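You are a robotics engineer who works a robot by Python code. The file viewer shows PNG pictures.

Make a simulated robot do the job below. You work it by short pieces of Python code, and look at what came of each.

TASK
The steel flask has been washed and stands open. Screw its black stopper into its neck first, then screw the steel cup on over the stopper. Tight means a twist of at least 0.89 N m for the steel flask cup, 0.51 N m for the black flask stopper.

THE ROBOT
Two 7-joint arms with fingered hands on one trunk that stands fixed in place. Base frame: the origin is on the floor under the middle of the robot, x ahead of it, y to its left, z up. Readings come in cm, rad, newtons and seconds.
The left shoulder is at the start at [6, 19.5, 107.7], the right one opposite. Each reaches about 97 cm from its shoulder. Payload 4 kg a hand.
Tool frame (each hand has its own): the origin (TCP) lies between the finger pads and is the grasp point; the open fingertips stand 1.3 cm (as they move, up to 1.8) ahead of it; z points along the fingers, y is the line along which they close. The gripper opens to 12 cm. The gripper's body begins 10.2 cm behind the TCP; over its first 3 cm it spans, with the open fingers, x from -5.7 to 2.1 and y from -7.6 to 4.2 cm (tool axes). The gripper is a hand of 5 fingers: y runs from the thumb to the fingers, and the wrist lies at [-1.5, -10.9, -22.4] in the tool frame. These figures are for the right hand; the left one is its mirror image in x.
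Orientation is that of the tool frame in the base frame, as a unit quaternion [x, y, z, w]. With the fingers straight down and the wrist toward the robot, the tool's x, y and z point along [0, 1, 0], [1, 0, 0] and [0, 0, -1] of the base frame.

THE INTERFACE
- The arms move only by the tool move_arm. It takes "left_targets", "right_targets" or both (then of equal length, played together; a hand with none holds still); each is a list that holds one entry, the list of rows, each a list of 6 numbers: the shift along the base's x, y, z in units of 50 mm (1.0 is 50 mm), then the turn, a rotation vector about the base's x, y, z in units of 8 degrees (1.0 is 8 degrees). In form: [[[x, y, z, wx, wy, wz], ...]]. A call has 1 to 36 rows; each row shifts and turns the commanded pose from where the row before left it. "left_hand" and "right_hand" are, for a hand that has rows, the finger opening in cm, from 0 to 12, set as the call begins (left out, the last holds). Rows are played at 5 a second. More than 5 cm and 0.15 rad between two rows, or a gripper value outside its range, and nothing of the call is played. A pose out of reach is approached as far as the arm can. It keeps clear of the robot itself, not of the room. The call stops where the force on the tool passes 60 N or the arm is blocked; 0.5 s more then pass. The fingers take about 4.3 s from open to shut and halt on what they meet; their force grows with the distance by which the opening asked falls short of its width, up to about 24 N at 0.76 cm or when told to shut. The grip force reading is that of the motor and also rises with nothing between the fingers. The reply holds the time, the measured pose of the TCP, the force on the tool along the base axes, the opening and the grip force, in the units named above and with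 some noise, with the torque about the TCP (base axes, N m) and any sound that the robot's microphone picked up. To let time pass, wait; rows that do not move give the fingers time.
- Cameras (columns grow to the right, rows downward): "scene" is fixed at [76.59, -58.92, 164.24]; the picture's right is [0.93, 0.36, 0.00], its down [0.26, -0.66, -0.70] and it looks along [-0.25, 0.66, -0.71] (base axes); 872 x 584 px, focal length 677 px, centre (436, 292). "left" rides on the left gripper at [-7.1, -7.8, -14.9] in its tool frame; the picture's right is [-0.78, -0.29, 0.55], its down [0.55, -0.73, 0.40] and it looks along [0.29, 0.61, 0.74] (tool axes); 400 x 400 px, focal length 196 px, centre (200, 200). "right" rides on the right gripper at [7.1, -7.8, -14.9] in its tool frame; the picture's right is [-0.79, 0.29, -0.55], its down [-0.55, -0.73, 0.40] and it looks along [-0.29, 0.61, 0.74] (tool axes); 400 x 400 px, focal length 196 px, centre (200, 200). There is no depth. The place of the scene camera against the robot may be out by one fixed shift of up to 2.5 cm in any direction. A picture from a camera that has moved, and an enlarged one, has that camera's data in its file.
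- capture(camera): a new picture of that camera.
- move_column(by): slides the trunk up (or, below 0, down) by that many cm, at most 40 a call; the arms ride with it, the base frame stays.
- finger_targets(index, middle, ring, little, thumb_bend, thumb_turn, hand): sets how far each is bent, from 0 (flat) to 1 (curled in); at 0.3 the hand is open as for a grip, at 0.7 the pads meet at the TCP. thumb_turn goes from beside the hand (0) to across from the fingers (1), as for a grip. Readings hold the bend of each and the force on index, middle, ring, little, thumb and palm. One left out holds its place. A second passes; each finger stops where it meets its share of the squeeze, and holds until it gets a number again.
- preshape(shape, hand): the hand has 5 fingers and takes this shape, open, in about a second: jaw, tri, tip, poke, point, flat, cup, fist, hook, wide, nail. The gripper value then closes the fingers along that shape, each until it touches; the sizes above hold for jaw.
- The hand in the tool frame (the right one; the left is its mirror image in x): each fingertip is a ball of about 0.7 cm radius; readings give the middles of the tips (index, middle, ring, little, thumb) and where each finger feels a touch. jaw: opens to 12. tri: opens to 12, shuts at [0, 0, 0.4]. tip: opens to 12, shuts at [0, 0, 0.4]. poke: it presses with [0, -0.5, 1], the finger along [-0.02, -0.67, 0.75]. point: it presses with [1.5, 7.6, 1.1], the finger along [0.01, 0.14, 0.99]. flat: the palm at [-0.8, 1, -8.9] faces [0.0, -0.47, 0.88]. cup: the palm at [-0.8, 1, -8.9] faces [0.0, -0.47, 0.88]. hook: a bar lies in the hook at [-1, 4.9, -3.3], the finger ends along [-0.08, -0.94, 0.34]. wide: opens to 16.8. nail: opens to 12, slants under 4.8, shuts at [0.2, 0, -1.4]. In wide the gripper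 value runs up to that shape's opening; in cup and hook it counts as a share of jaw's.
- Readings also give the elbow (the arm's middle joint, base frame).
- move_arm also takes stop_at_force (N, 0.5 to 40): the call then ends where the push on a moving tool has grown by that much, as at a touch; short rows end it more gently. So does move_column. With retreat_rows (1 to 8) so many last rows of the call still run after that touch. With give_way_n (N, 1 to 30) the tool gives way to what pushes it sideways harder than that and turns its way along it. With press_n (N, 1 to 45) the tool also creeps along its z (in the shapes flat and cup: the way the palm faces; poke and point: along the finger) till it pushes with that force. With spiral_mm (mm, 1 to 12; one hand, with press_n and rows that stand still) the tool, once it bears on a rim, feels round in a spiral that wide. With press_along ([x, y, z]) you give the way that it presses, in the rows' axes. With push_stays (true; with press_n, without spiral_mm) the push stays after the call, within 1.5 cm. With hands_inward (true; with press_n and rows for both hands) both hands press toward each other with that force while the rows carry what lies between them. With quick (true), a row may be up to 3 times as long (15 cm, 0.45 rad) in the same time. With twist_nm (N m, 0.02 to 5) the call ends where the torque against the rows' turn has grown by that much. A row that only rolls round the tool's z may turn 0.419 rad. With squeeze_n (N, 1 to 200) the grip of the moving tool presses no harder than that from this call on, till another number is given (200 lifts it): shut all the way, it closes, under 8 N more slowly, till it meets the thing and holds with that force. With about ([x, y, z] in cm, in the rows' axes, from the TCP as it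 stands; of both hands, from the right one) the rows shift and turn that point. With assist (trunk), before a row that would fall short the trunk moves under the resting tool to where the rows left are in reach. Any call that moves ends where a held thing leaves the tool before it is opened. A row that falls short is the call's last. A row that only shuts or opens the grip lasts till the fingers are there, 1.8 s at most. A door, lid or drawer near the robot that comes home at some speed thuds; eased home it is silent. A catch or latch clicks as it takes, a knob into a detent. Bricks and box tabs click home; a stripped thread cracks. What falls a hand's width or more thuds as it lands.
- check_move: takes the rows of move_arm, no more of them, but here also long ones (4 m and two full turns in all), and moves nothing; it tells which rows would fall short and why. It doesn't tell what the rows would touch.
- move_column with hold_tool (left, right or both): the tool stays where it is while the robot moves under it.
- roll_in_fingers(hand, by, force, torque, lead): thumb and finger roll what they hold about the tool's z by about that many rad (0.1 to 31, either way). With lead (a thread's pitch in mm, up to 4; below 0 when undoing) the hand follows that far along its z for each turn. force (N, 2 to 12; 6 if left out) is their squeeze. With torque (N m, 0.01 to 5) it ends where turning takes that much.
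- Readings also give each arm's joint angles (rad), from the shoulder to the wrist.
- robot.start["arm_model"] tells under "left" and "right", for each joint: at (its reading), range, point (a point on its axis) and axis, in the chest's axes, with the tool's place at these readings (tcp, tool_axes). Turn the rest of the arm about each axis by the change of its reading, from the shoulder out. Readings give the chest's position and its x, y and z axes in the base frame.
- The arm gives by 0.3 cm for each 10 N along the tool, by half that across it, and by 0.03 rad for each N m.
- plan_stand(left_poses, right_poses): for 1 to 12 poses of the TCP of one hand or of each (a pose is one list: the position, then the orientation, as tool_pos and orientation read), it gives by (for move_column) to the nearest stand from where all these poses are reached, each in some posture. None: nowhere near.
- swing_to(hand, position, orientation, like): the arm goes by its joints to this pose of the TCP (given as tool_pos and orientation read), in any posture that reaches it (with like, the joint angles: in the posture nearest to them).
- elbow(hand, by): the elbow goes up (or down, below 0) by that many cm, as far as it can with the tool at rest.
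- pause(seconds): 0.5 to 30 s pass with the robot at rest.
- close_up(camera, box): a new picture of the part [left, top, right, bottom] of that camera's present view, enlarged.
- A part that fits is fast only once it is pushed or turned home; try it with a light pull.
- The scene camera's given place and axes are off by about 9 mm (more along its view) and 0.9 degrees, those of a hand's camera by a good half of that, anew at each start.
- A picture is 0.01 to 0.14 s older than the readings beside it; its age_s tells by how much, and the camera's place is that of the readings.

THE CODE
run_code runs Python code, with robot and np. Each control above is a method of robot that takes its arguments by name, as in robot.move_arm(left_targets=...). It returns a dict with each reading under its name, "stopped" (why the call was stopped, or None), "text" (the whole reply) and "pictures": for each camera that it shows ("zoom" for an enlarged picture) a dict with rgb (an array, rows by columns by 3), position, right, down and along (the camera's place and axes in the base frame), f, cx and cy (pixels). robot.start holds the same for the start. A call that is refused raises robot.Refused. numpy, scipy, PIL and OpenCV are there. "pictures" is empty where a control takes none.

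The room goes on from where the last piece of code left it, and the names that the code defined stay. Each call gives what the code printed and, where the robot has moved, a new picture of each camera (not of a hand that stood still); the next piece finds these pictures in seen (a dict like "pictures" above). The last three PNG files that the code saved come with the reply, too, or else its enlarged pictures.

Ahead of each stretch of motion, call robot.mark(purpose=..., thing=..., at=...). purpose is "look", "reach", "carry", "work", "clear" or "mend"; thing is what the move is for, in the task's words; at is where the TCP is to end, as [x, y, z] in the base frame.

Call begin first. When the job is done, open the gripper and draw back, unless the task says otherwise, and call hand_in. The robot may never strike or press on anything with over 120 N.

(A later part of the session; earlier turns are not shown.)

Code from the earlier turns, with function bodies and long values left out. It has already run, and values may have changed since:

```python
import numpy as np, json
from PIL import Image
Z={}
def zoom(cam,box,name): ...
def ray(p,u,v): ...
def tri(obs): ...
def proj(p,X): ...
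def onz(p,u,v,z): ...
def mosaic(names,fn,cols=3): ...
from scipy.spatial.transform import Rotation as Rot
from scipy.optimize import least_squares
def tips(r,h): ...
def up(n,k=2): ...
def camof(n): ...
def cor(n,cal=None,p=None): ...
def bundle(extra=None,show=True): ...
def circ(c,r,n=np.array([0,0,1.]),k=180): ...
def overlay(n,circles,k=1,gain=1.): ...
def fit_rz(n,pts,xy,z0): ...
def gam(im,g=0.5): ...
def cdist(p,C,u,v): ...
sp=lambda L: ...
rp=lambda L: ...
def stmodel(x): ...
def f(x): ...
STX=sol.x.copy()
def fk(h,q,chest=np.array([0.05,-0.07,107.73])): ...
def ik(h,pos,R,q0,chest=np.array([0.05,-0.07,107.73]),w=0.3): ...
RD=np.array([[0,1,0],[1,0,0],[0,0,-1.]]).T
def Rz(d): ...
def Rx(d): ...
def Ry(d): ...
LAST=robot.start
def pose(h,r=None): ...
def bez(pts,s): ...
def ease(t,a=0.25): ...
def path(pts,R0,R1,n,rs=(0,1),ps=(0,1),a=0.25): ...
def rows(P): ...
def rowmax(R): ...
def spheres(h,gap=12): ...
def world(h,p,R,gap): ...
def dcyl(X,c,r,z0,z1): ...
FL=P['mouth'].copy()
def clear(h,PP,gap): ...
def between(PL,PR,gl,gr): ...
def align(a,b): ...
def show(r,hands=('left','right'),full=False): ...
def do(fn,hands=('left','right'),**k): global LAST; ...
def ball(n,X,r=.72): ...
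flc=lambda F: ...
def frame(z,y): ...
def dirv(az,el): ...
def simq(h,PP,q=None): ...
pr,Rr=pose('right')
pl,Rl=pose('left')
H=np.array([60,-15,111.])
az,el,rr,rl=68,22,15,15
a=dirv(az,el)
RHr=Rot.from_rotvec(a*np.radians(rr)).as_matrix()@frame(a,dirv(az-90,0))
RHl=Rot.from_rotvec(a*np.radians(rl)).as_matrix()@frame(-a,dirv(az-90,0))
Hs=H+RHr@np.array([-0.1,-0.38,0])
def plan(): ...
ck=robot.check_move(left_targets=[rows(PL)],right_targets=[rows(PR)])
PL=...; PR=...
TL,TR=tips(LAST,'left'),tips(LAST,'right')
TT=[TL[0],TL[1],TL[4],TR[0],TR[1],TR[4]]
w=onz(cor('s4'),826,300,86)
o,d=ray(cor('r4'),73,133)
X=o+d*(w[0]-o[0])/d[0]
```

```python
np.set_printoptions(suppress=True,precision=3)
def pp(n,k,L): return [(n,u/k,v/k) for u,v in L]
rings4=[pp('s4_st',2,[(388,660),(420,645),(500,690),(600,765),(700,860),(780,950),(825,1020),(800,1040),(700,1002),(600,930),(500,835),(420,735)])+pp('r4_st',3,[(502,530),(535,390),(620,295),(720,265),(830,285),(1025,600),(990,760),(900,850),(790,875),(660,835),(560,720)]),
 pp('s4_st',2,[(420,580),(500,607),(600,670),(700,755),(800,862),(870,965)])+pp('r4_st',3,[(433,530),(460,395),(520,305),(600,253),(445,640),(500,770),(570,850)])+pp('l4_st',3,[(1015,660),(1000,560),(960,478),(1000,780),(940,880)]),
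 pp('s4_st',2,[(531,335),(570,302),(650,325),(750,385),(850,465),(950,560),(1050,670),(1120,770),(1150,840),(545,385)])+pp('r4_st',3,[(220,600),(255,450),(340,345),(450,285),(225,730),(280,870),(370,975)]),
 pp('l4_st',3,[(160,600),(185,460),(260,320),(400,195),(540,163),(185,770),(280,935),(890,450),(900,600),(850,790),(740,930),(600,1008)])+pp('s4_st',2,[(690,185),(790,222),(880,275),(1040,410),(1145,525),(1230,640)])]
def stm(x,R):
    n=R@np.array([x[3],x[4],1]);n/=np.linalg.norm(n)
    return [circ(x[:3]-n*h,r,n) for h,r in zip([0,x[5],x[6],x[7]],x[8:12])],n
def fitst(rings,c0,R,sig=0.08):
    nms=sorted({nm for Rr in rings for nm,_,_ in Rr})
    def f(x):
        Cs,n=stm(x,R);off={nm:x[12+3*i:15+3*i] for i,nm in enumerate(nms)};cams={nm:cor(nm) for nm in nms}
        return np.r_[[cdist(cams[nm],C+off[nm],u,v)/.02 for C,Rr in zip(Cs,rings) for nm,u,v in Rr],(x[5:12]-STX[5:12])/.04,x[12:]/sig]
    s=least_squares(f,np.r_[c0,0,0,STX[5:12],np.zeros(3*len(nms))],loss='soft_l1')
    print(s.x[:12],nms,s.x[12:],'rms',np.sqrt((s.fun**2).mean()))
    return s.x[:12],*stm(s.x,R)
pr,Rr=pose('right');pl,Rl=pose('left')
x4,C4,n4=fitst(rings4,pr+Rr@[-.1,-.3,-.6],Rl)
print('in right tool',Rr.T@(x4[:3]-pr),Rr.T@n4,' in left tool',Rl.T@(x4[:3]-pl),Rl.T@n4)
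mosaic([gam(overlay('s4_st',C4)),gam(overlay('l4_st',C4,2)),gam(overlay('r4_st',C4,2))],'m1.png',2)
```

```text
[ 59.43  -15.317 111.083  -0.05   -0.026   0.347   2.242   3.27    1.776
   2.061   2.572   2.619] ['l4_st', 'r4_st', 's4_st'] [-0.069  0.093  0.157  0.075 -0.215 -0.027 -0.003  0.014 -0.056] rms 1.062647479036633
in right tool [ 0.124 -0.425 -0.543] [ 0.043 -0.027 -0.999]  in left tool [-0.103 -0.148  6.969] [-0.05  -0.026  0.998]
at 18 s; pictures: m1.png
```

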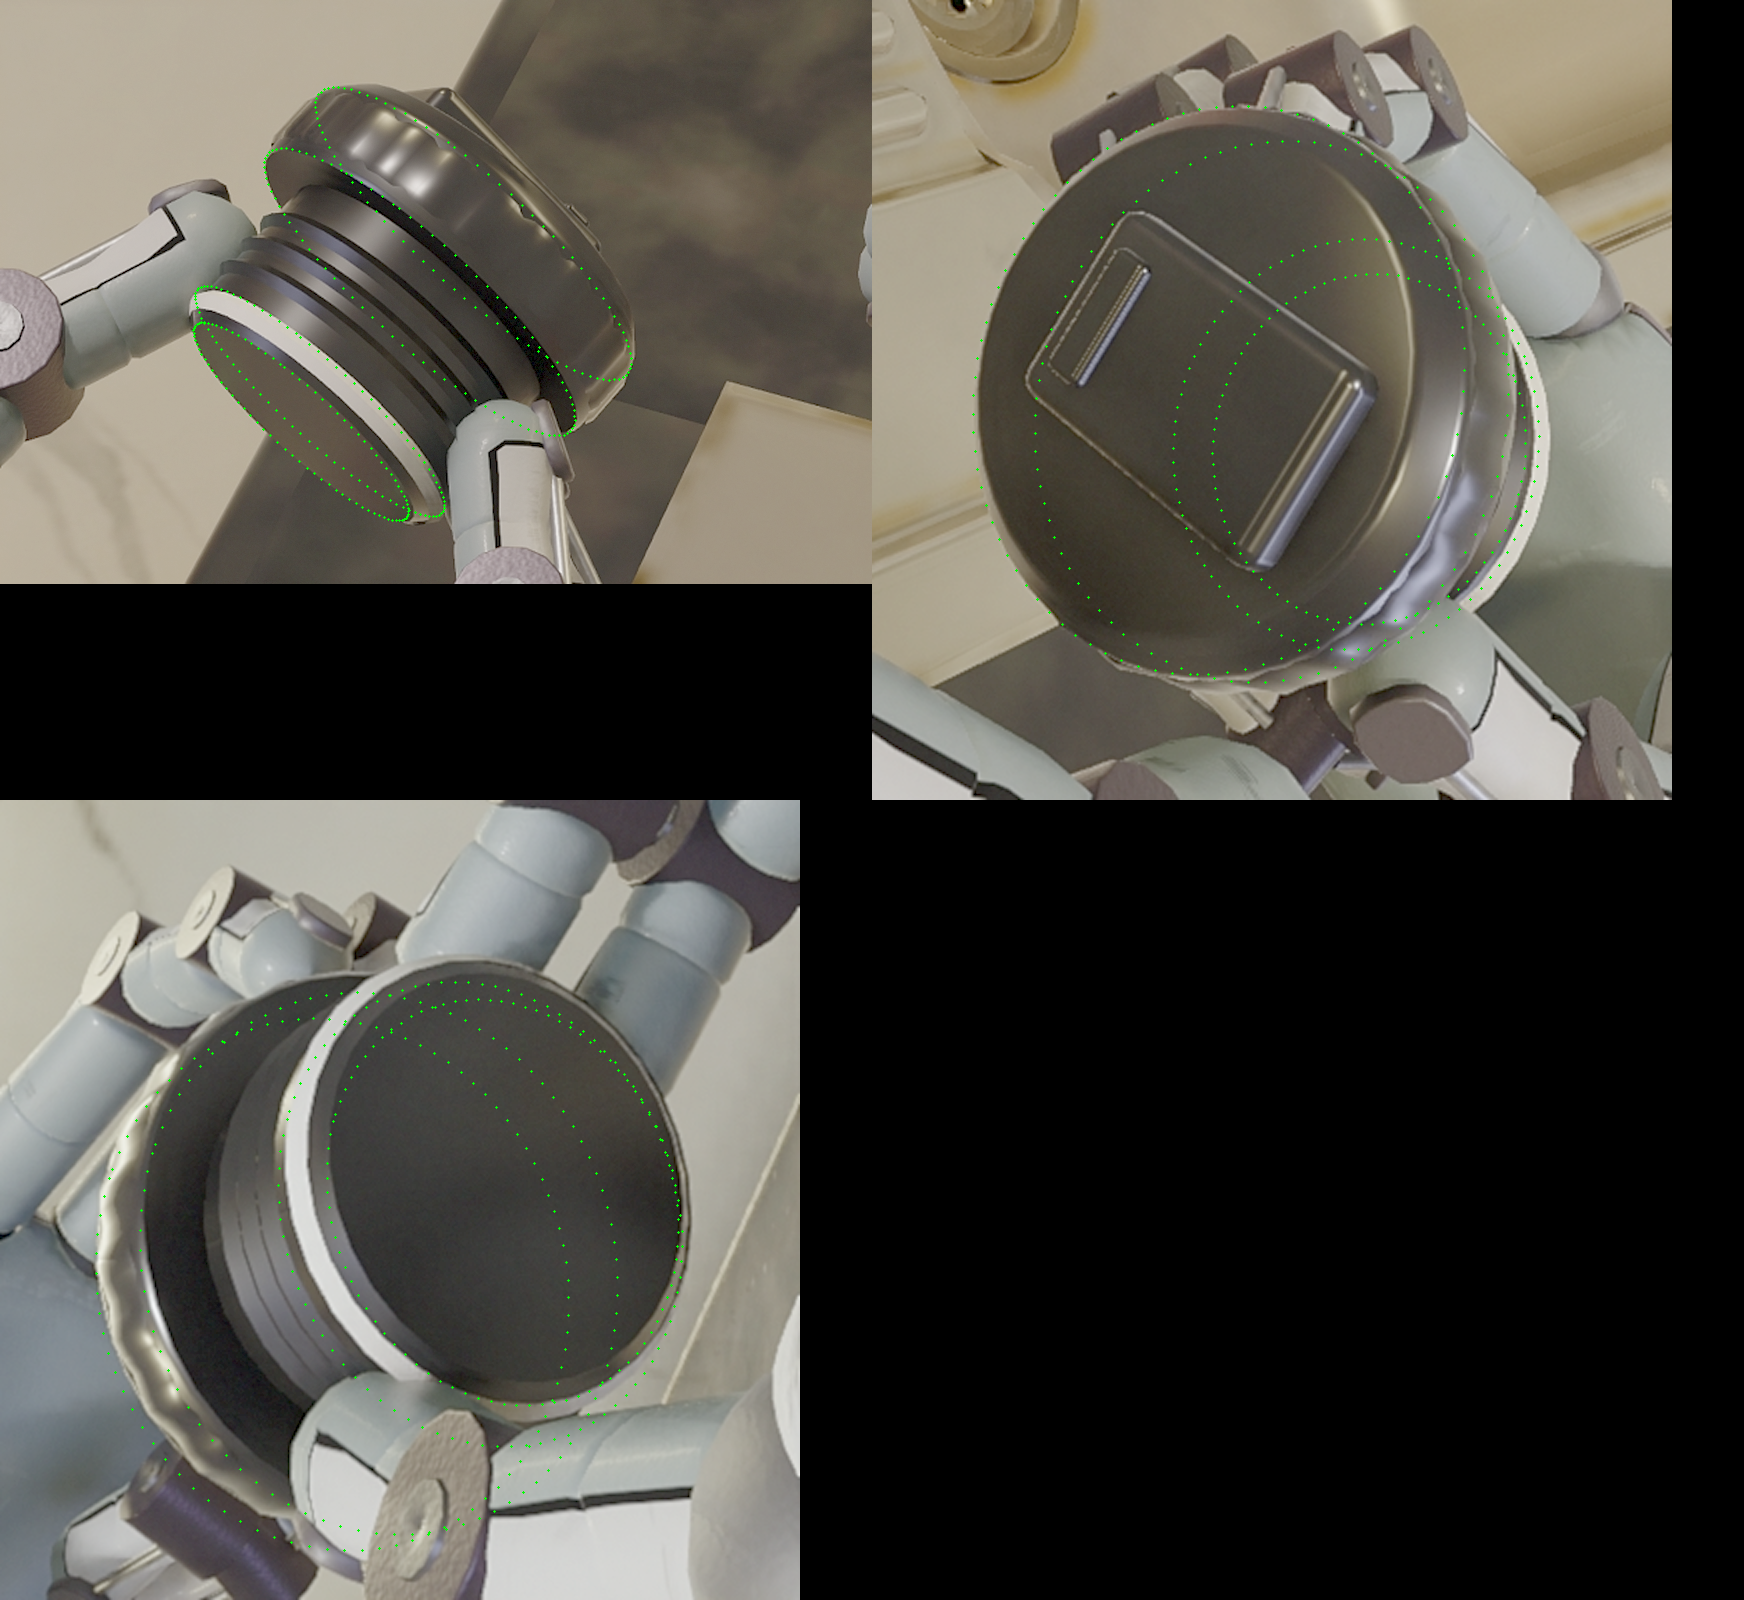

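```python
pl,Rl=pose('left')
Rt=align(Rl[:,2],n4)@Rl;pt=x4[:3]-n4*3.2+Rt@np.array([-0.1,0.05,0])
robot.mark(purpose='reach',thing='black flask stopper',at=[float(v) for v in pt])
r=do('move_arm',left_targets=[rows(path([pl,pt],Rl,Rt,7))])
print(pt,Rot.from_matrix(Rt).as_quat())
zoom('scene',[390,240,495,325],'s5_st');zoom('left',[165,195,265,295],'l5_st')
pl,Rl=pose('left');print('head centre in left tool',Rl.T@(x4[:3]-n4*2.8-pl),Rl.T@n4)
mosaic([gam(Z['s5_st']['rgb'],.6),gam(up('l5_st'),.6)],'m1.png',2)
```

```text
t 19.5 stopped None chest [0.22, -0.11, 116.4]
   left_tool_pos: [60.7, -12.52, 112.07]
   left_orientation: [0.612, 0.538, -0.522, 0.253]
   left_wrist_force: [-0.2, 0.3, 0.3]
   left_ft_torque: [-0.01, 0.02, 0.0]
   left_finger_gap: 7.5
   left_grip_force: 0.0
   left_shape: tri
   left_bend: [0.45, 0.45, 0.95, 0.96, 0.45, 0.99]
   left_finger forces: [0.0, 0.0, 0.0, 0.1, 0.1, 0.1]
   left_fingertips: [[-0.81, 4.56, 0.47], [0.88, 4.54, 0.5], [2.46, -1.03, -6.5], [3.62, -1.04, -7.38], [0.0, -4.47, 0.4]]
   left_joint angles: [0.134, 0.759, 0.567, 1.559, 0.616, 0.499, -0.047]
   left_elbow: [32.48, 28.95, 138.0]
   right_tool_pos: [60.0, -14.92, 111.07]
   right_orientation: [0.502, 0.251, 0.618, -0.55]
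   right_wrist_force: [0.2, 0.1, -0.4]
   right_ft_torque: [0.02, 0.0, -0.02]
   right_finger_gap: 3.02
   right_grip_force: 9.3
   right_shape: tri
   right_bend: [0.61, 0.62, 1.0, 1.0, 0.6, 1.0]
   right_finger forces: [5.5, 5.0, 0.0, 0.1, 10.3, 0.0]
   right_fingertips: [[0.94, 1.98, 0.47], [-0.88, 1.86, 0.5], [-2.4, -0.6, -7.94], [-3.76, -0.66, -8.37], [0.02, -2.73, 0.39]]
   right_touch: [[0.79, 1.65, 0.46], [-0.71, 1.54, 0.5], -, -, [0.12, -2.35, 0.36]]
   right_joint angles: [1.372, 1.278, 1.169, 1.991, 1.571, 0.442, -1.323]
   right_elbow: [15.91, -53.24, 113.46]
   left joints allow a turn about the tool's z of: [2.269, -1.92]
[ 60.655 -12.577 112.198] [ 0.609  0.539 -0.523  0.254]
s5_st 4651.0 391.3 357.3 (584, 872, 3)
l5_st 782.5 140.0 20.0 (400, 400, 3)
head centre in left tool [-0.035 -0.107  0.424] [-0.004  0.002  1.   ]
at 19 s; pictures: scene, left, m1.png
```

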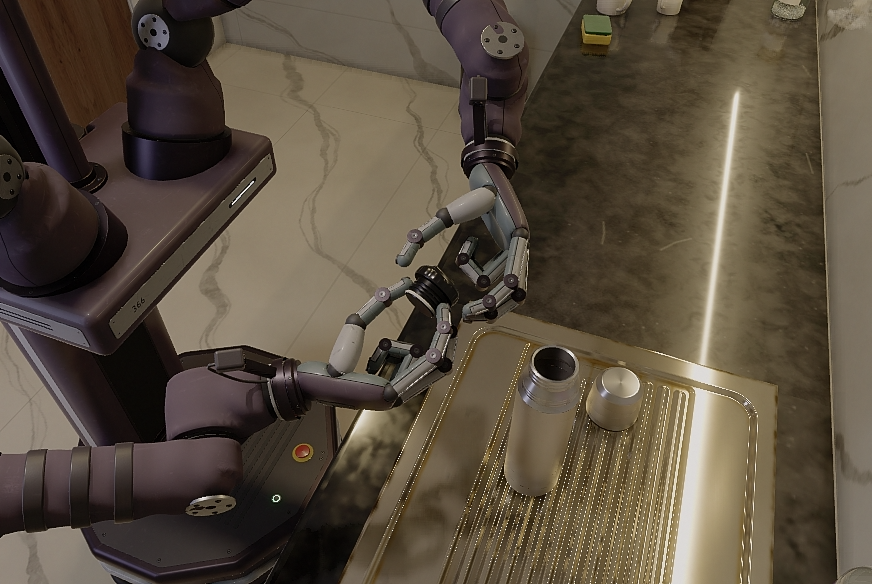

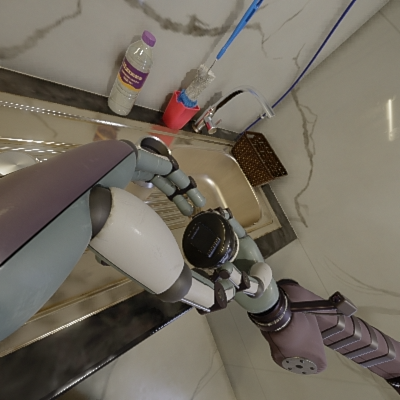

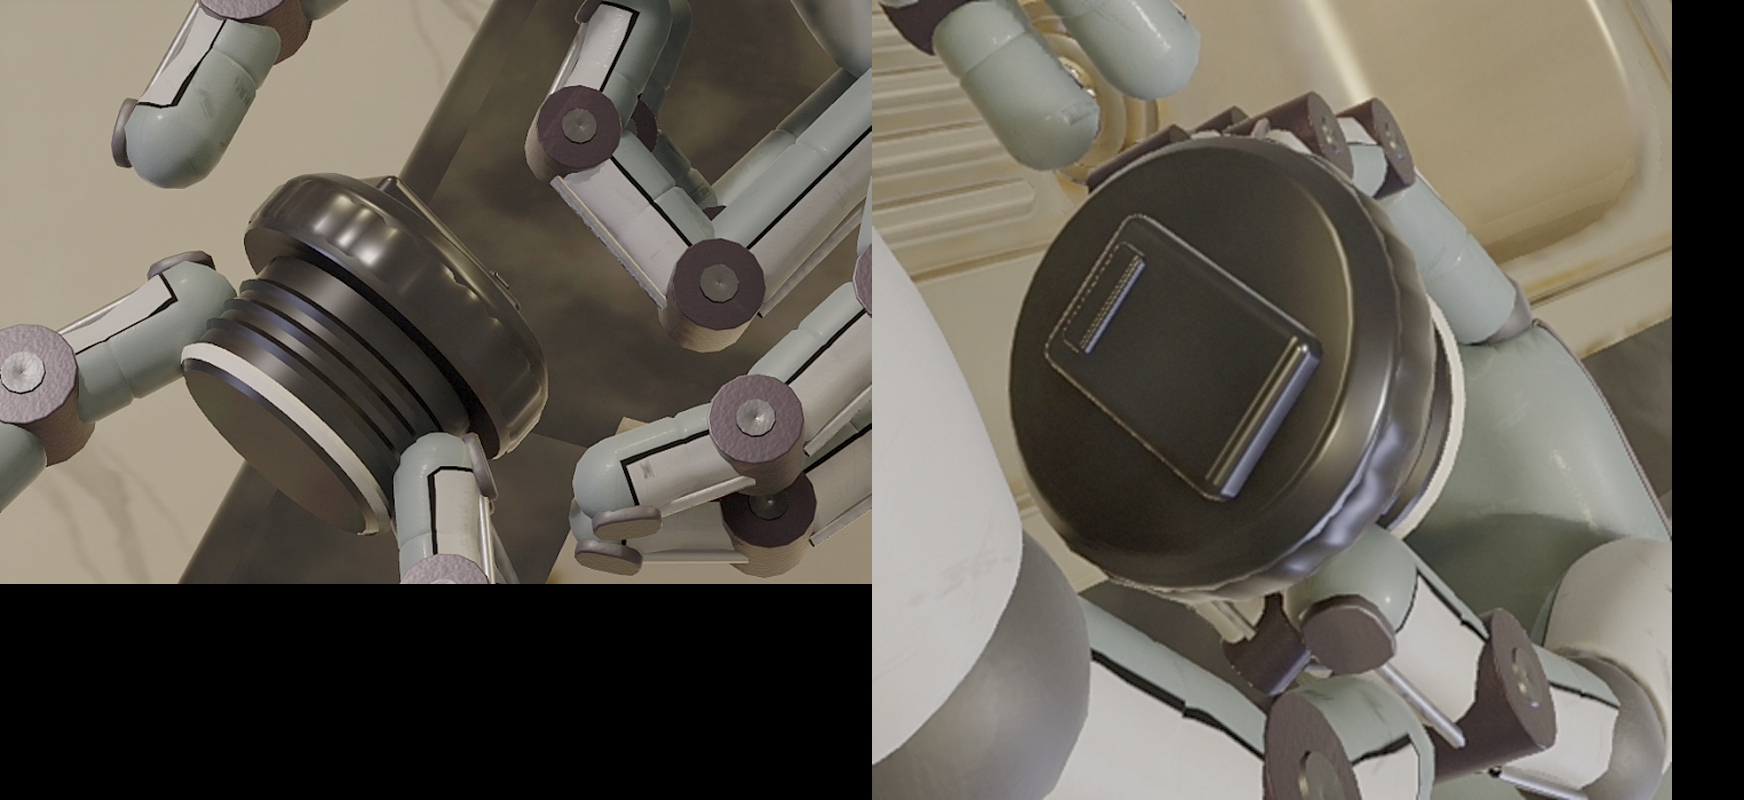

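```python
r=do('move_arm',left_targets=[[[0]*6]],left_hand=0,squeeze_n=14)
zoom('scene',[390,240,495,325],'s6_st');zoom('left',[165,195,265,295],'l6_st')
mosaic([gam(Z['s6_st']['rgb'],.6),gam(up('l6_st'),.6)],'m1.png',2)
```

```text
t 21.7 stopped None chest [0.22, -0.1, 116.4]
   left_tool_pos: [60.75, -12.5, 112.06]
   left_orientation: [0.611, 0.538, -0.522, 0.253]
   left_wrist_force: [1.9, 0.4, -0.1]
   left_mean force: [0.91, -0.27, 0.01]
   left_ft_torque: [0.01, 0.02, 0.01]
   left_finger_gap: 4.34
   left_grip_force: 14.0
   left_shape: tri
   left_bend: [0.55, 0.56, 1.0, 1.0, 0.55, 1.0]
   left_finger forces: [6.3, 7.5, 0.0, 0.0, 11.5, 0.1]
   left_fingertips: [[-0.85, 2.9, 0.5], [0.8, 2.81, 0.48], [2.41, -0.91, -7.51], [3.7, -0.82, -8.05], [0.03, -3.27, 0.34]]
   left_touch: [[-0.75, 2.34, 0.57], [0.74, 2.36, 0.51], -, -, [-0.06, -2.62, 0.42]]
   left_joint angles: [0.134, 0.759, 0.567, 1.559, 0.614, 0.497, -0.045]
   left_elbow: [32.48, 28.95, 138.0]
   right_tool_pos: [59.96, -14.91, 111.09]
   right_orientation: [0.501, 0.252, 0.619, -0.551]
   right_wrist_force: [-3.2, -0.2, 1.0]
   right_mean force: [-0.82, 0.29, 0.07]
   right_ft_torque: [0.02, -0.03, -0.01]
   right_finger_gap: 3.02
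   right_grip_force: 10.0
   right_shape: tri
   right_bend: [0.61, 0.62, 1.0, 1.0, 0.59, 1.0]
   right_finger forces: [5.0, 4.1, 0.1, 0.1, 11.1, 0.0]
   right_fingertips: [[0.94, 1.98, 0.47], [-0.95, 1.93, 0.4], [-2.4, -0.6, -7.94], [-3.76, -0.66, -8.37], [0.02, -2.73, 0.39]]
   right_touch: [[0.84, 1.5, 0.53], [-0.69, 1.5, 0.48], -, -, [-0.06, -2.24, 0.45]]
   right_joint angles: [1.372, 1.278, 1.169, 1.991, 1.569, 0.442, -1.321]
   right_elbow: [15.91, -53.24, 113.46]
   left joints allow a turn about the tool's z of: [2.269, -1.92]
s6_st 4651.0 391.3 357.3 (584, 872, 3)
l6_st 782.5 140.0 20.0 (400, 400, 3)
at 22 s; pictures: scene, left, m1.png
```

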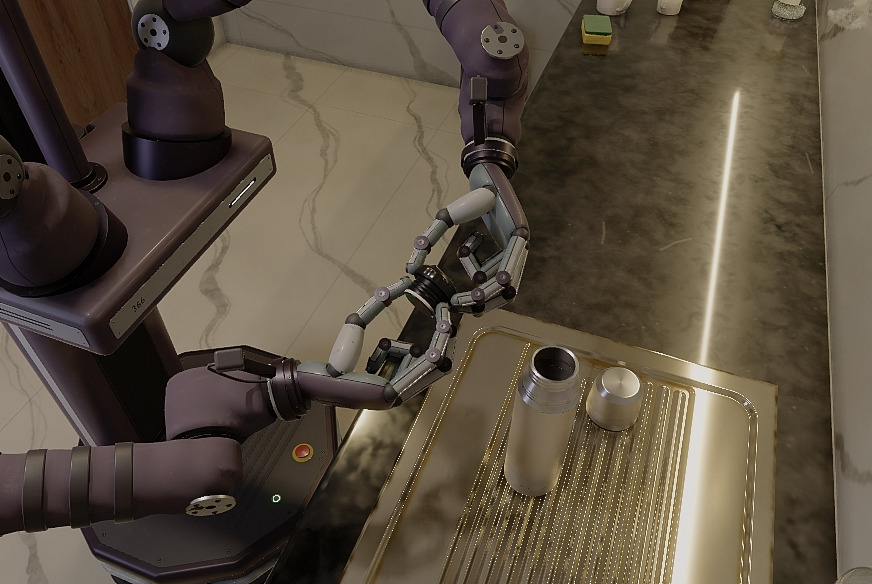

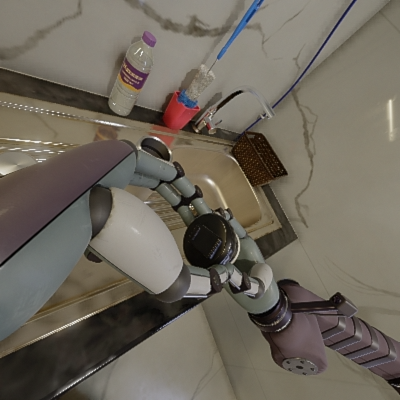

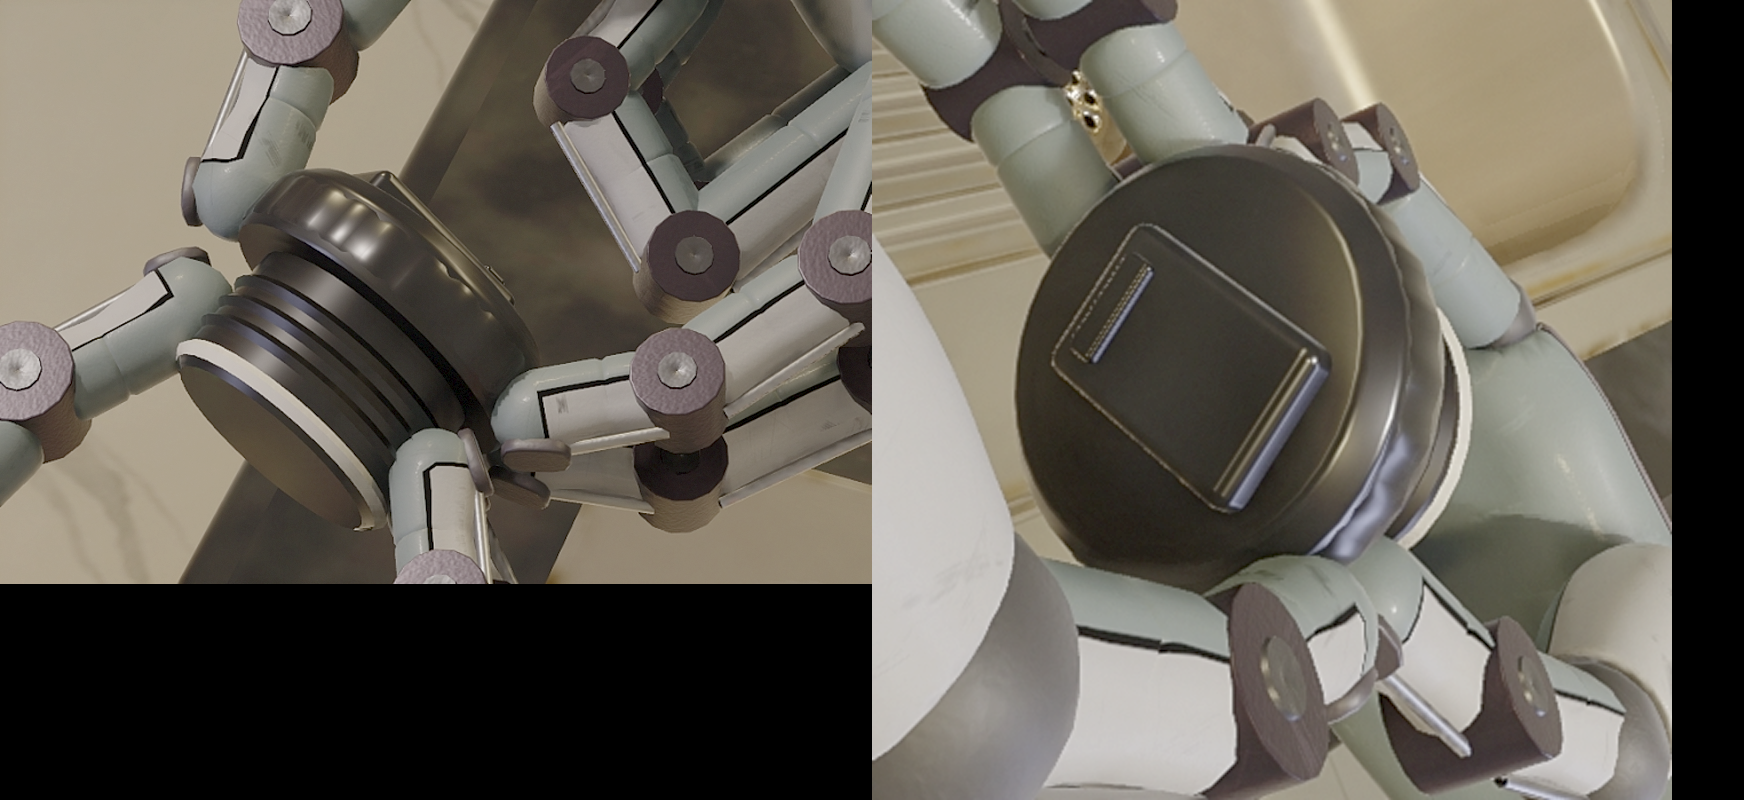

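```python
pr,Rr=pose('right');pl,Rl=pose('left')
phi=85;Rf=frame(dirv(phi,0),dirv(phi-90,0));pf=np.array([74.3,-14.9,98.])-Rf[:,2]*0.3
N=24
PR=path([pr,pr-Rr[:,2]*13,pf-Rf[:,2]*20+[-3,0,1],pf-Rf[:,2]*7],Rr,Rf,N,rs=(.25,.95),ps=(.08,1))
YAW0=22
pa=np.array([74.4,-14.9,112.2])
PL=path([pl,pl+[3,1,4],pa+[0,0,5],pa],Rl,Rz(YAW0)@RD,N,rs=(.25,.97),ps=(.25,1),a=.2)
print(clear('right',PR,9),clear('left',PL,5),rowmax(rows(PR)),rowmax(rows(PL)),between(PL,PR,5,7))
print('stopper low',[round(float(circ(p+R[:,2]*3.25,2.1,R[:,2])[:,2].min()),1) for p,R in PL])
o=simq('right',PR);print('  R',np.round(o[-1][0],2),round(max(x[1] for x in o),2),np.round(o[-1][2][[3,5]],1).tolist(),round(min(x[0][5] for x in o),2))
o2=simq('left',PL);print('  L',np.round(o2[-1][0],2),round(max(x[1] for x in o2),2),np.round(o2[-1][2][[3,5]],1).tolist(),round(min(x[0][3] for x in o2),2))
print(robot.check_move(left_targets=[rows(PL)],right_targets=[rows(PR)])['text'])
for z in(112.2,109.5,108):
    print(z,[(y,round(float(ik('left',np.array([74.35,-14.9,z]),Rz(y)@RD,o2[-1][0],np.array(LAST['chest position']))[0][3]),2)) for y in(35,30,25,20,-55,-60,-65,-70)])
```

```text
{'flask': (4.1, 24), 'cup': (16.5, 24), 'top': (4.7, 18)} {'flask': (2.9, 11), 'cup': (18.2, 0), 'top': (20.2, 0)} (np.float64(1.87), np.float64(0.041)) (np.float64(1.15), np.float64(0.096)) [-0.1, -0.1, -0.1, -0.0, 0.3, 1.1, 2.2, 3.9, 6.0, 8.2, 10.3, 12.2, 14.0, 15.4, 16.6, 17.4, 17.9, 18.0, 17.6, 16.9, 15.9, 14.7, 13.8, 13.2, 13.0]
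stopper low [109.0, 109.0, 109.0, 109.0, 109.0, 109.0, 109.0, 109.1, 109.4, 109.8, 110.3, 110.7, 111.0, 111.2, 111.4, 111.6, 111.7, 111.7, 111.6, 111.3, 110.9, 110.2, 109.5, 109.1, 109.0]
  R [ 0.85  1.27  0.81  1.05  0.74  0.85 -0.59] 0.0 [[30.9, -44.9, 115.8], [60.9, -43.5, 96.5]] 0.44
  L [-0.8   1.31 -0.44  0.59 -0.44  1.17  1.14] 0.0 [[31.6, -1.1, 130.1], [63.8, -17.6, 134.6]] 0.58
every row is in reach
left fingertips at the last pose, as now bent (base frame): [[77.3, -14.6, 111.8], [76.6, -13.1, 111.7], [72.5, -13.0, 119.7], [72.0, -11.8, 120.3], [71.3, -16.1, 111.8]]
right fingertips at the last pose, as now bent (base frame): [[75.7, -21.9, 98.9], [75.6, -22.0, 97.1], [72.3, -30.0, 95.5], [72.2, -30.5, 94.1], [70.9, -21.5, 98.0]]
112.2 [(35, 0.38), (30, 0.36), (25, 0.51), (20, 0.64), (-55, 0.63), (-60, 0.5), (-65, 0.32), (-70, 0.37)]
109.5 [(35, 0.36), (30, 0.49), (25, 0.63), (20, 0.73), (-55, 0.73), (-60, 0.63), (-65, 0.48), (-70, 0.33)]
108 [(35, 0.36), (30, 0.56), (25, 0.68), (20, 0.77), (-55, 0.77), (-60, 0.68), (-65, 0.55), (-70, 0.34)]
at 22 s; pictures: scene
```

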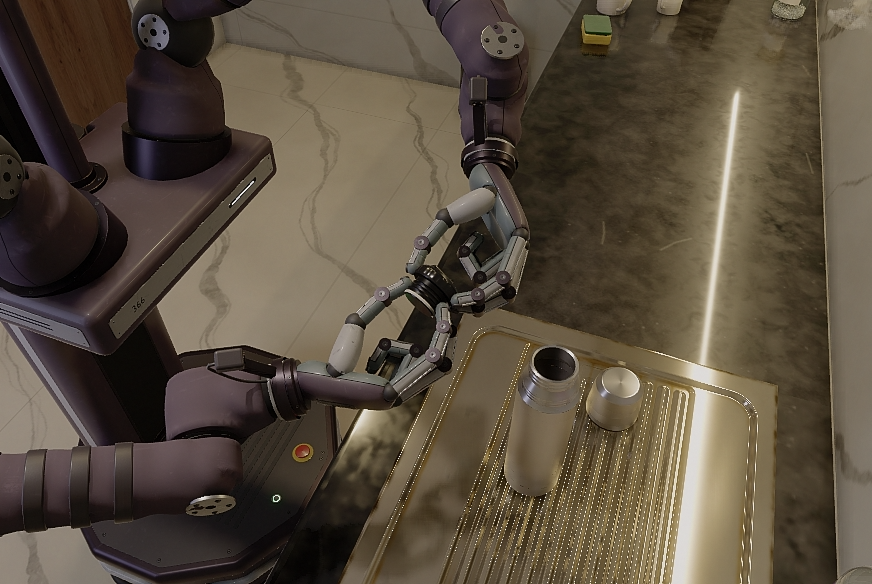

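```python
YAW0=20
PL=path([pl,pl+[3,1,4],pa+[0,0,5],pa],Rl,Rz(YAW0)@RD,N,rs=(.25,.97),ps=(.25,1),a=.2)
robot.mark(purpose='carry',thing='black flask stopper',at=[float(v) for v in pa])
r=do('move_arm',left_targets=[rows(PL)],right_targets=[rows(PR)],right_hand=12)
R7=LAST
```

```text
t 28.6 stopped None chest [0.23, -0.23, 116.53]
   left_tool_pos: [74.46, -14.79, 112.28]
   left_orientation: [0.576, 0.818, 0.0, 0.001]
   left_wrist_force: [-0.7, 0.2, -0.9]
   left_ft_torque: [0.03, 0.01, -0.01]
   left_finger_gap: 4.27
   left_grip_force: 14.3
   left_shape: tri
   left_bend: [0.56, 0.57, 1.0, 1.0, 0.55, 1.0]
   left_finger forces: [6.1, 6.9, 0.0, 0.1, 13.0, 0.0]
   left_fingertips: [[-0.86, 2.77, 0.48], [0.82, 2.66, 0.46], [2.41, -0.57, -7.83], [3.79, -0.76, -8.41], [-0.11, -3.14, 0.4]]
   left_touch: [[-0.74, 2.41, 0.49], [0.71, 2.26, 0.5], -, -, [-0.09, -2.68, 0.48]]
   left_joint angles: [-0.827, 1.257, -0.457, 0.693, -0.424, 1.096, 1.117]
   left_elbow: [30.38, -0.71, 131.88]
   right_tool_pos: [73.62, -22.26, 97.81]
   right_orientation: [0.521, 0.476, 0.522, -0.479]
   right_wrist_force: [0.1, -0.5, -0.4]
   right_ft_torque: [-0.02, -0.01, 0.01]
   right_finger_gap: 11.93
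   right_grip_force: 0.1
   right_shape: tri
   right_bend: [0.3, 0.3, 0.95, 0.96, 0.33, 0.98]
   right_finger forces: [0.0, 0.1, 0.1, 0.0, 0.0, 0.0]
   right_fingertips: [[0.94, 6.69, 0.38], [-0.72, 6.71, 0.45], [-2.35, -1.06, -6.63], [-3.67, -1.0, -7.28], [0.18, -6.62, 0.21]]
   right_joint angles: [0.857, 1.262, 0.813, 1.063, 0.74, 0.848, -0.602]
   right_elbow: [30.56, -44.96, 115.97]
   left joints allow a turn about the tool's z of: [1.396, -0.175]
   right joints allow a turn about the tool's z of: [1.745, -0.873]
at 29 s; pictures: scene, right, left
```

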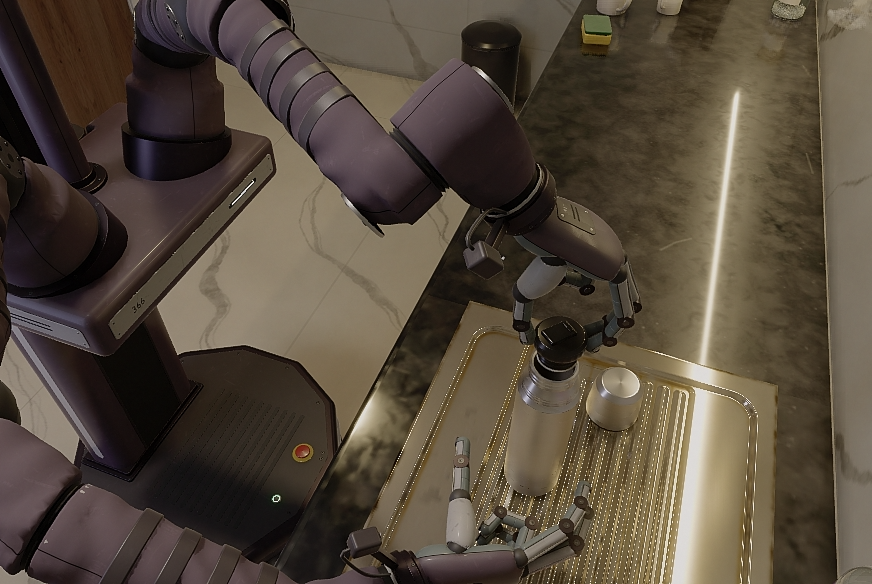

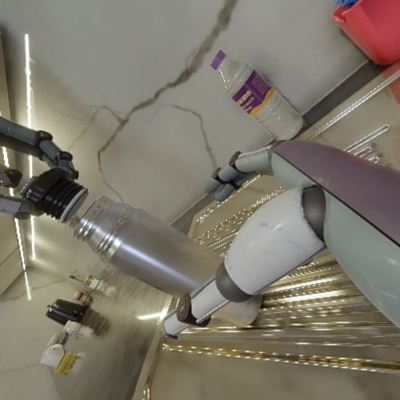

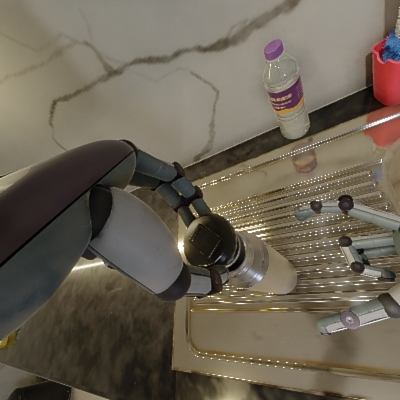

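```python
zoom('right',[50,130,280,360],'r7_fl');zoom('left',[180,160,380,360],'l7_fl');zoom('scene',[400,310,700,510],'s7_fl');zoom('right',[10,150,130,270],'r7_top')
TL,TR=tips(LAST,'left'),tips(LAST,'right');TT=[TL[0],TL[1],TL[4],TR[0],TR[1],TR[4]]
mosaic([gam(overlay(n,flc(FL)+[ball(n,t) for t in TT],k),.7) for n,k in(('r7_fl',2),('l7_fl',2),('s7_fl',1),('r7_top',2))],'m1.png',2)
```

```text
r7_fl 340.2 260.9 121.7 (400, 400, 3)
l7_fl 391.2 40.0 80.0 (400, 400, 3)
s7_fl 1967.6 104.6 -51.0 (584, 872, 3)
r7_top 652.1 633.3 166.7 (400, 400, 3)
at 29 s; pictures: m1.png
```

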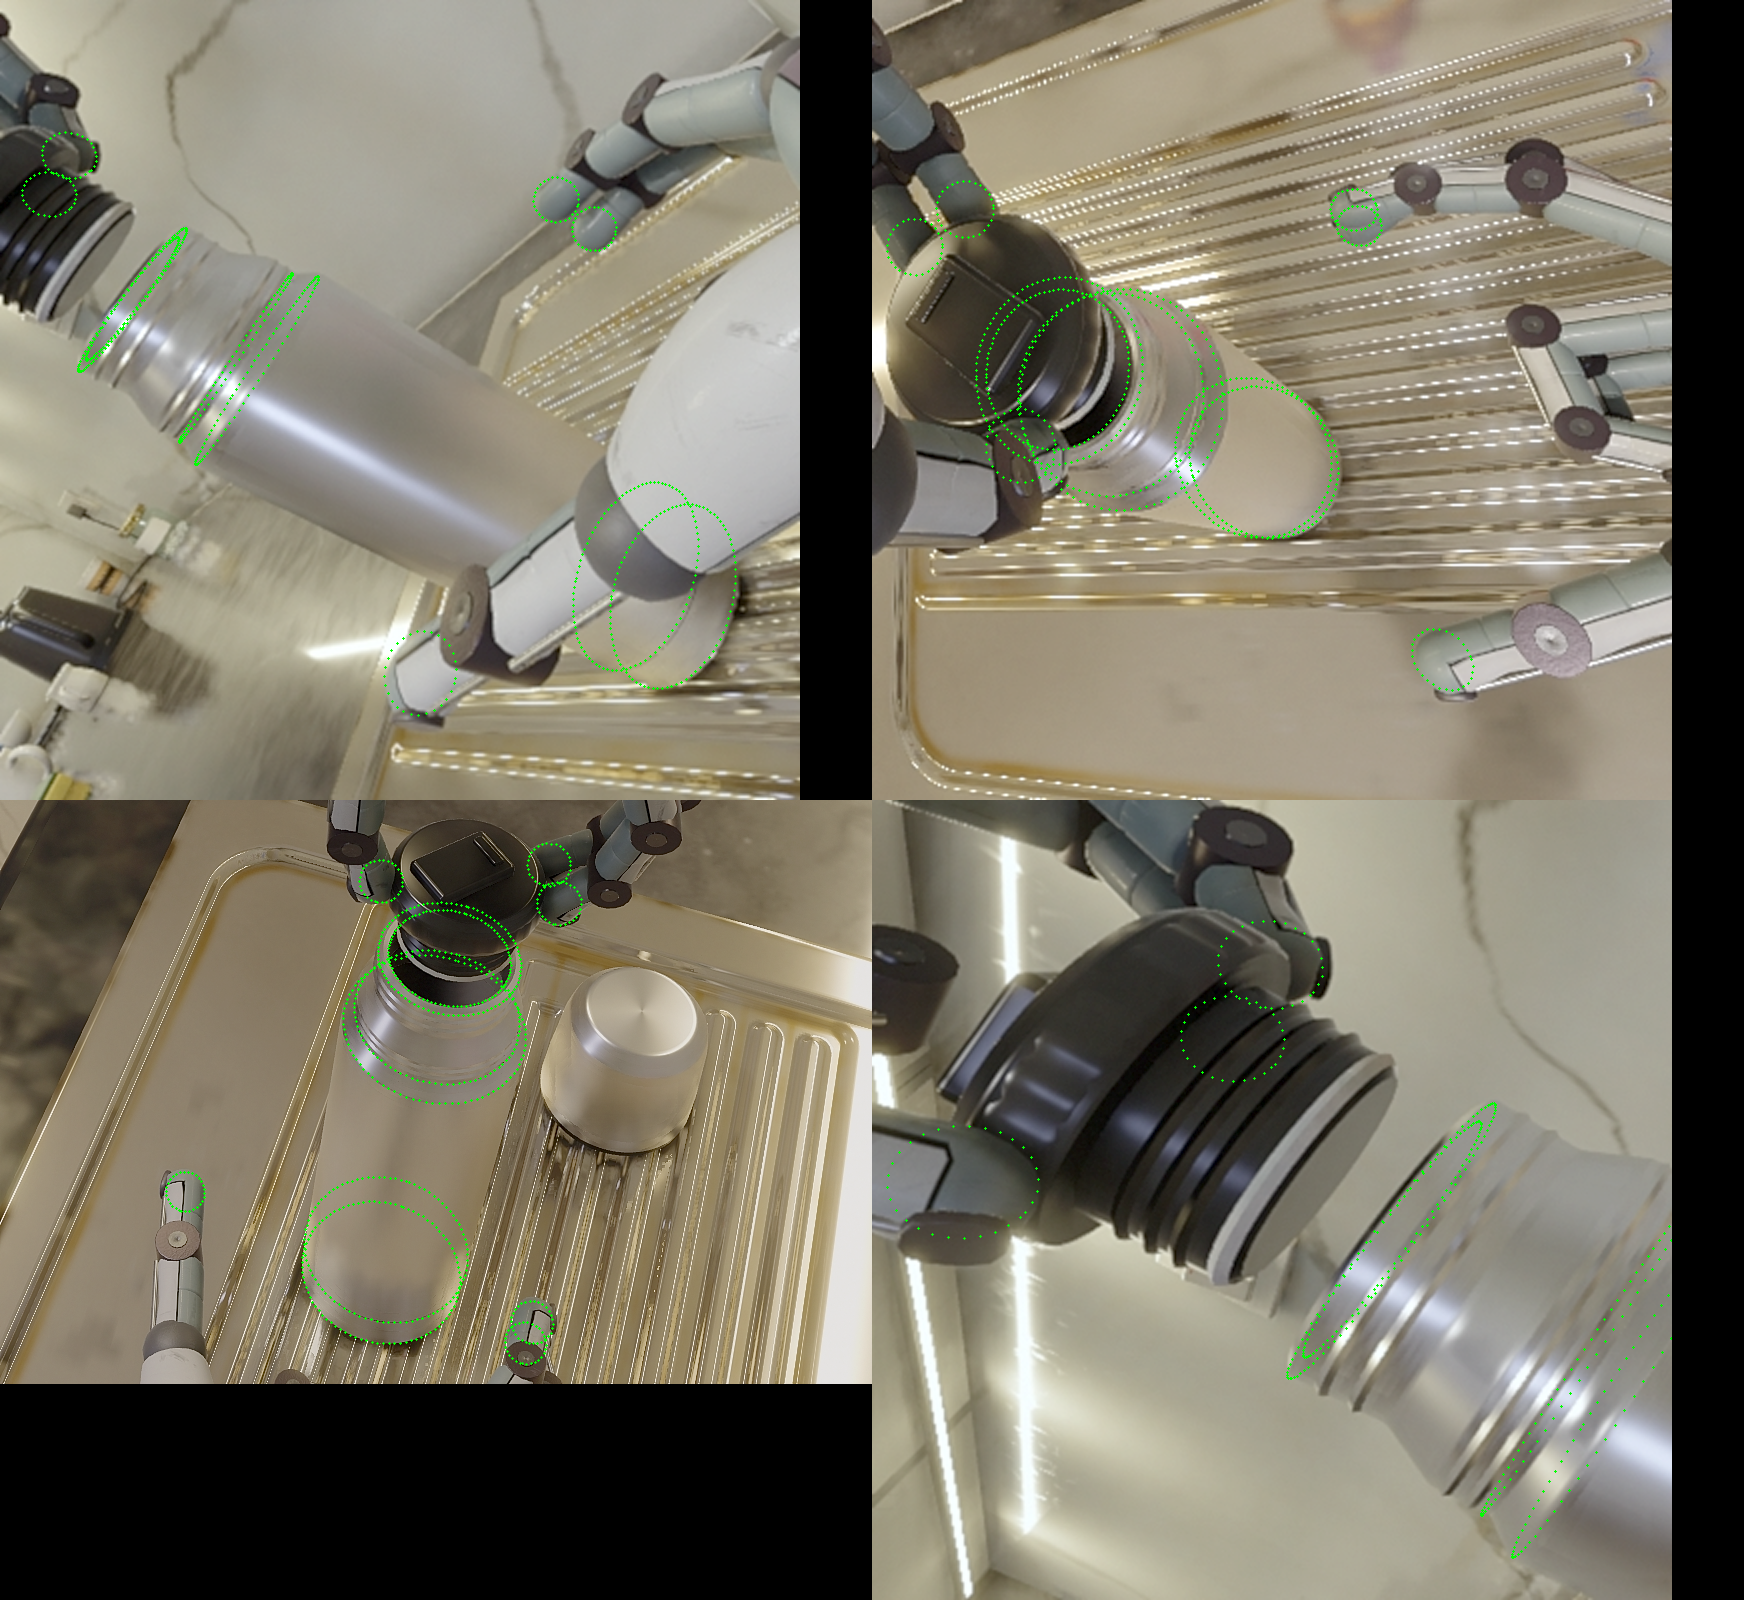

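```python
pf=np.array([74.25,-14.88,98.])+Rf@np.array([0,0.15,-0.15])
robot.mark(purpose='reach',thing='steel flask',at=[float(v) for v in pf])
r=do('preshape',('right',),shape='jaw',hand='right')
pr,Rr=pose('right')
r=do('move_arm',('right',),right_targets=[rows(path([pr,pf],Rr,Rf,8))],right_hand=9.5)
print(pf,Rot.from_matrix(Rf).as_quat())
if r['stopped'] is None and max(r['right_finger forces'])<1 and np.linalg.norm(pose('right')[0]-pf)<0.3:
    r=do('move_arm',right_targets=[[[0]*6]],right_hand=0,squeeze_n=200)
```

```text
t 29.5 stopped None chest [0.23, -0.23, 116.53]
   right_tool_pos: [73.62, -22.25, 97.82]
   right_orientation: [0.52, 0.477, 0.521, -0.48]
   right_wrist_force: [0.6, 0.6, -0.2]
   right_ft_torque: [0.0, -0.02, 0.01]
   right_finger_gap: 11.92
   right_grip_force: 0.1
   right_shape: jaw
   right_bend: [0.3, 0.3, 0.34, 0.38, 0.3, 0.97]
   right_finger forces: [0.0, 0.0, 0.0, 0.1, 0.1, 0.1]
   right_fingertips: [[0.59, 6.65, 0.5], [-1.13, 6.63, 0.56], [-2.89, 6.2, 0.08], [-4.57, 5.54, -1.19], [0.01, -6.73, 0.2]]
   right_joint angles: [0.857, 1.264, 0.813, 1.061, 0.74, 0.85, -0.602]
   right_elbow: [30.57, -45.05, 116.05]
t 31.6 stopped None chest [0.24, -0.21, 116.53]
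   right_tool_pos: [74.28, -14.99, 98.22]
   right_orientation: [0.52, 0.477, 0.521, -0.48]
   right_wrist_force: [-0.2, 0.7, 0.7]
   right_ft_torque: [-0.03, 0.01, 0.0]
   right_finger_gap: 9.46
   right_grip_force: 0.1
   right_shape: jaw
   right_bend: [0.38, 0.38, 0.38, 0.38, 0.39, 0.98]
   right_finger forces: [0.0, 0.1, 0.0, 0.0, 0.1, 0.1]
   right_fingertips: [[0.58, 5.37, 0.45], [-1.05, 5.45, 0.63], [-2.82, 5.6, -0.07], [-4.33, 5.83, -1.47], [0.02, -5.48, 0.42]]
   right_joint angles: [0.806, 1.286, 0.852, 1.155, 0.792, 0.707, -0.689]
   right_elbow: [31.92, -43.56, 115.8]
   right joints allow a turn about the tool's z of: [1.745, -1.047]
[ 74.386 -15.043  98.   ] [ 0.521  0.478  0.521 -0.478]
t 33.6 stopped None chest [0.23, -0.21, 116.53]
   left_tool_pos: [74.46, -14.79, 112.28]
   left_orientation: [0.576, 0.818, 0.0, 0.001]
   left_wrist_force: [0.2, 0.2, -0.8]
   left_mean force: [0.06, -0.08, -0.23]
   left_ft_torque: [0.01, 0.0, 0.02]
   left_finger_gap: 4.28
   left_grip_force: 14.3
   left_shape: tri
   left_bend: [0.56, 0.57, 1.0, 1.0, 0.55, 1.0]
   left_finger forces: [6.5, 6.9, 0.1, 0.0, 13.4, 0.0]
   left_fingertips: [[-0.86, 2.77, 0.48], [0.9, 2.75, 0.5], [2.41, -0.57, -7.83], [3.79, -0.76, -8.41], [-0.01, -3.17, 0.39]]
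   left_touch: [[-0.77, 2.42, 0.48], [0.73, 2.21, 0.48], -, -, [0.0, -2.74, 0.37]]
   left_joint angles: [-0.827, 1.258, -0.457, 0.693, -0.424, 1.096, 1.119]
   left_elbow: [30.38, -0.71, 131.88]
   right_tool_pos: [74.27, -14.99, 98.23]
   right_orientation: [0.52, 0.478, 0.522, -0.477]
   right_wrist_force: [0.6, 0.0, 0.3]
   right_mean force: [0.04, -0.02, 0.2]
   right_ft_torque: [-0.03, -0.13, 0.05]
   right_finger_gap: 5.9
   right_grip_force: 23.8
   right_shape: jaw
   right_bend: [0.5, 0.5, 0.51, 0.54, 0.51, 1.0]
   right_finger forces: [13.1, 7.6, 4.5, 0.4, 25.4, 0.1]
   right_fingertips: [[0.61, 3.77, 0.45], [-1.05, 3.7, 0.36], [-2.81, 3.64, 0.06], [-4.19, 3.36, -1.53], [0.01, -3.9, 0.46]]
   right_touch: [[0.65, 3.29, 0.28], [-1.05, 3.3, 0.27], [-2.82, 3.19, 0.05], [-4.09, 2.89, -1.28], [0.12, -3.34, 0.36]]
   right_joint angles: [0.808, 1.288, 0.853, 1.157, 0.792, 0.707, -0.695]
   right_elbow: [31.94, -43.53, 115.73]
   right joints allow a turn about the tool's z of: [1.745, -1.047]
at 34 s; pictures: scene, right
```

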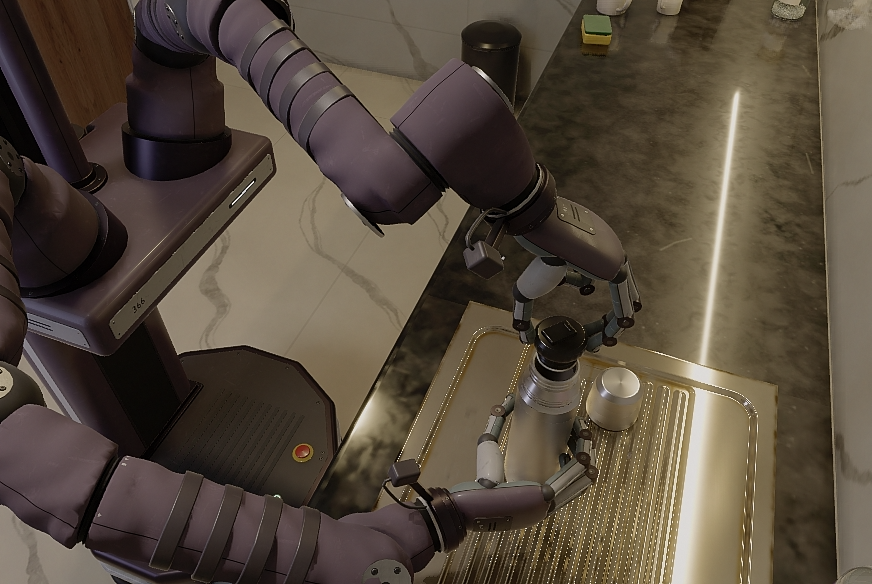

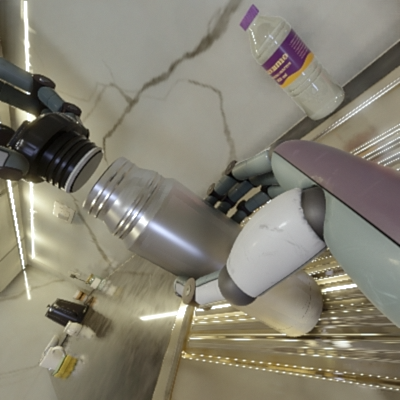

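```python
R8=LAST
zoom('scene',[495,310,625,420],'s8');zoom('right',[25,105,165,245],'r8');zoom('left',[178,200,278,300],'l8');zoom('scene',[480,420,600,510],'s8_base');zoom('right',[230,250,330,350],'r8_base')
Image.fromarray(gam(up('s8',2)[:,300:1400],.6)).save('m1.png')
Image.fromarray(gam(up('r8',3),.7)).save('m2.png')
Image.fromarray(gam(up('l8',3),.6)).save('m3.png')
```

```text
s8 3593.9 -222.3 -95.6 (584, 872, 3)
r8 558.9 500.0 271.4 (400, 400, 3)
l8 782.5 88.0 0.0 (400, 400, 3)
s8_base 4392.6 -238.8 -830.6 (584, 872, 3)
r8_base 782.5 -120.0 -200.0 (400, 400, 3)
at 34 s; pictures: m1.png, m2.png, m3.png
```

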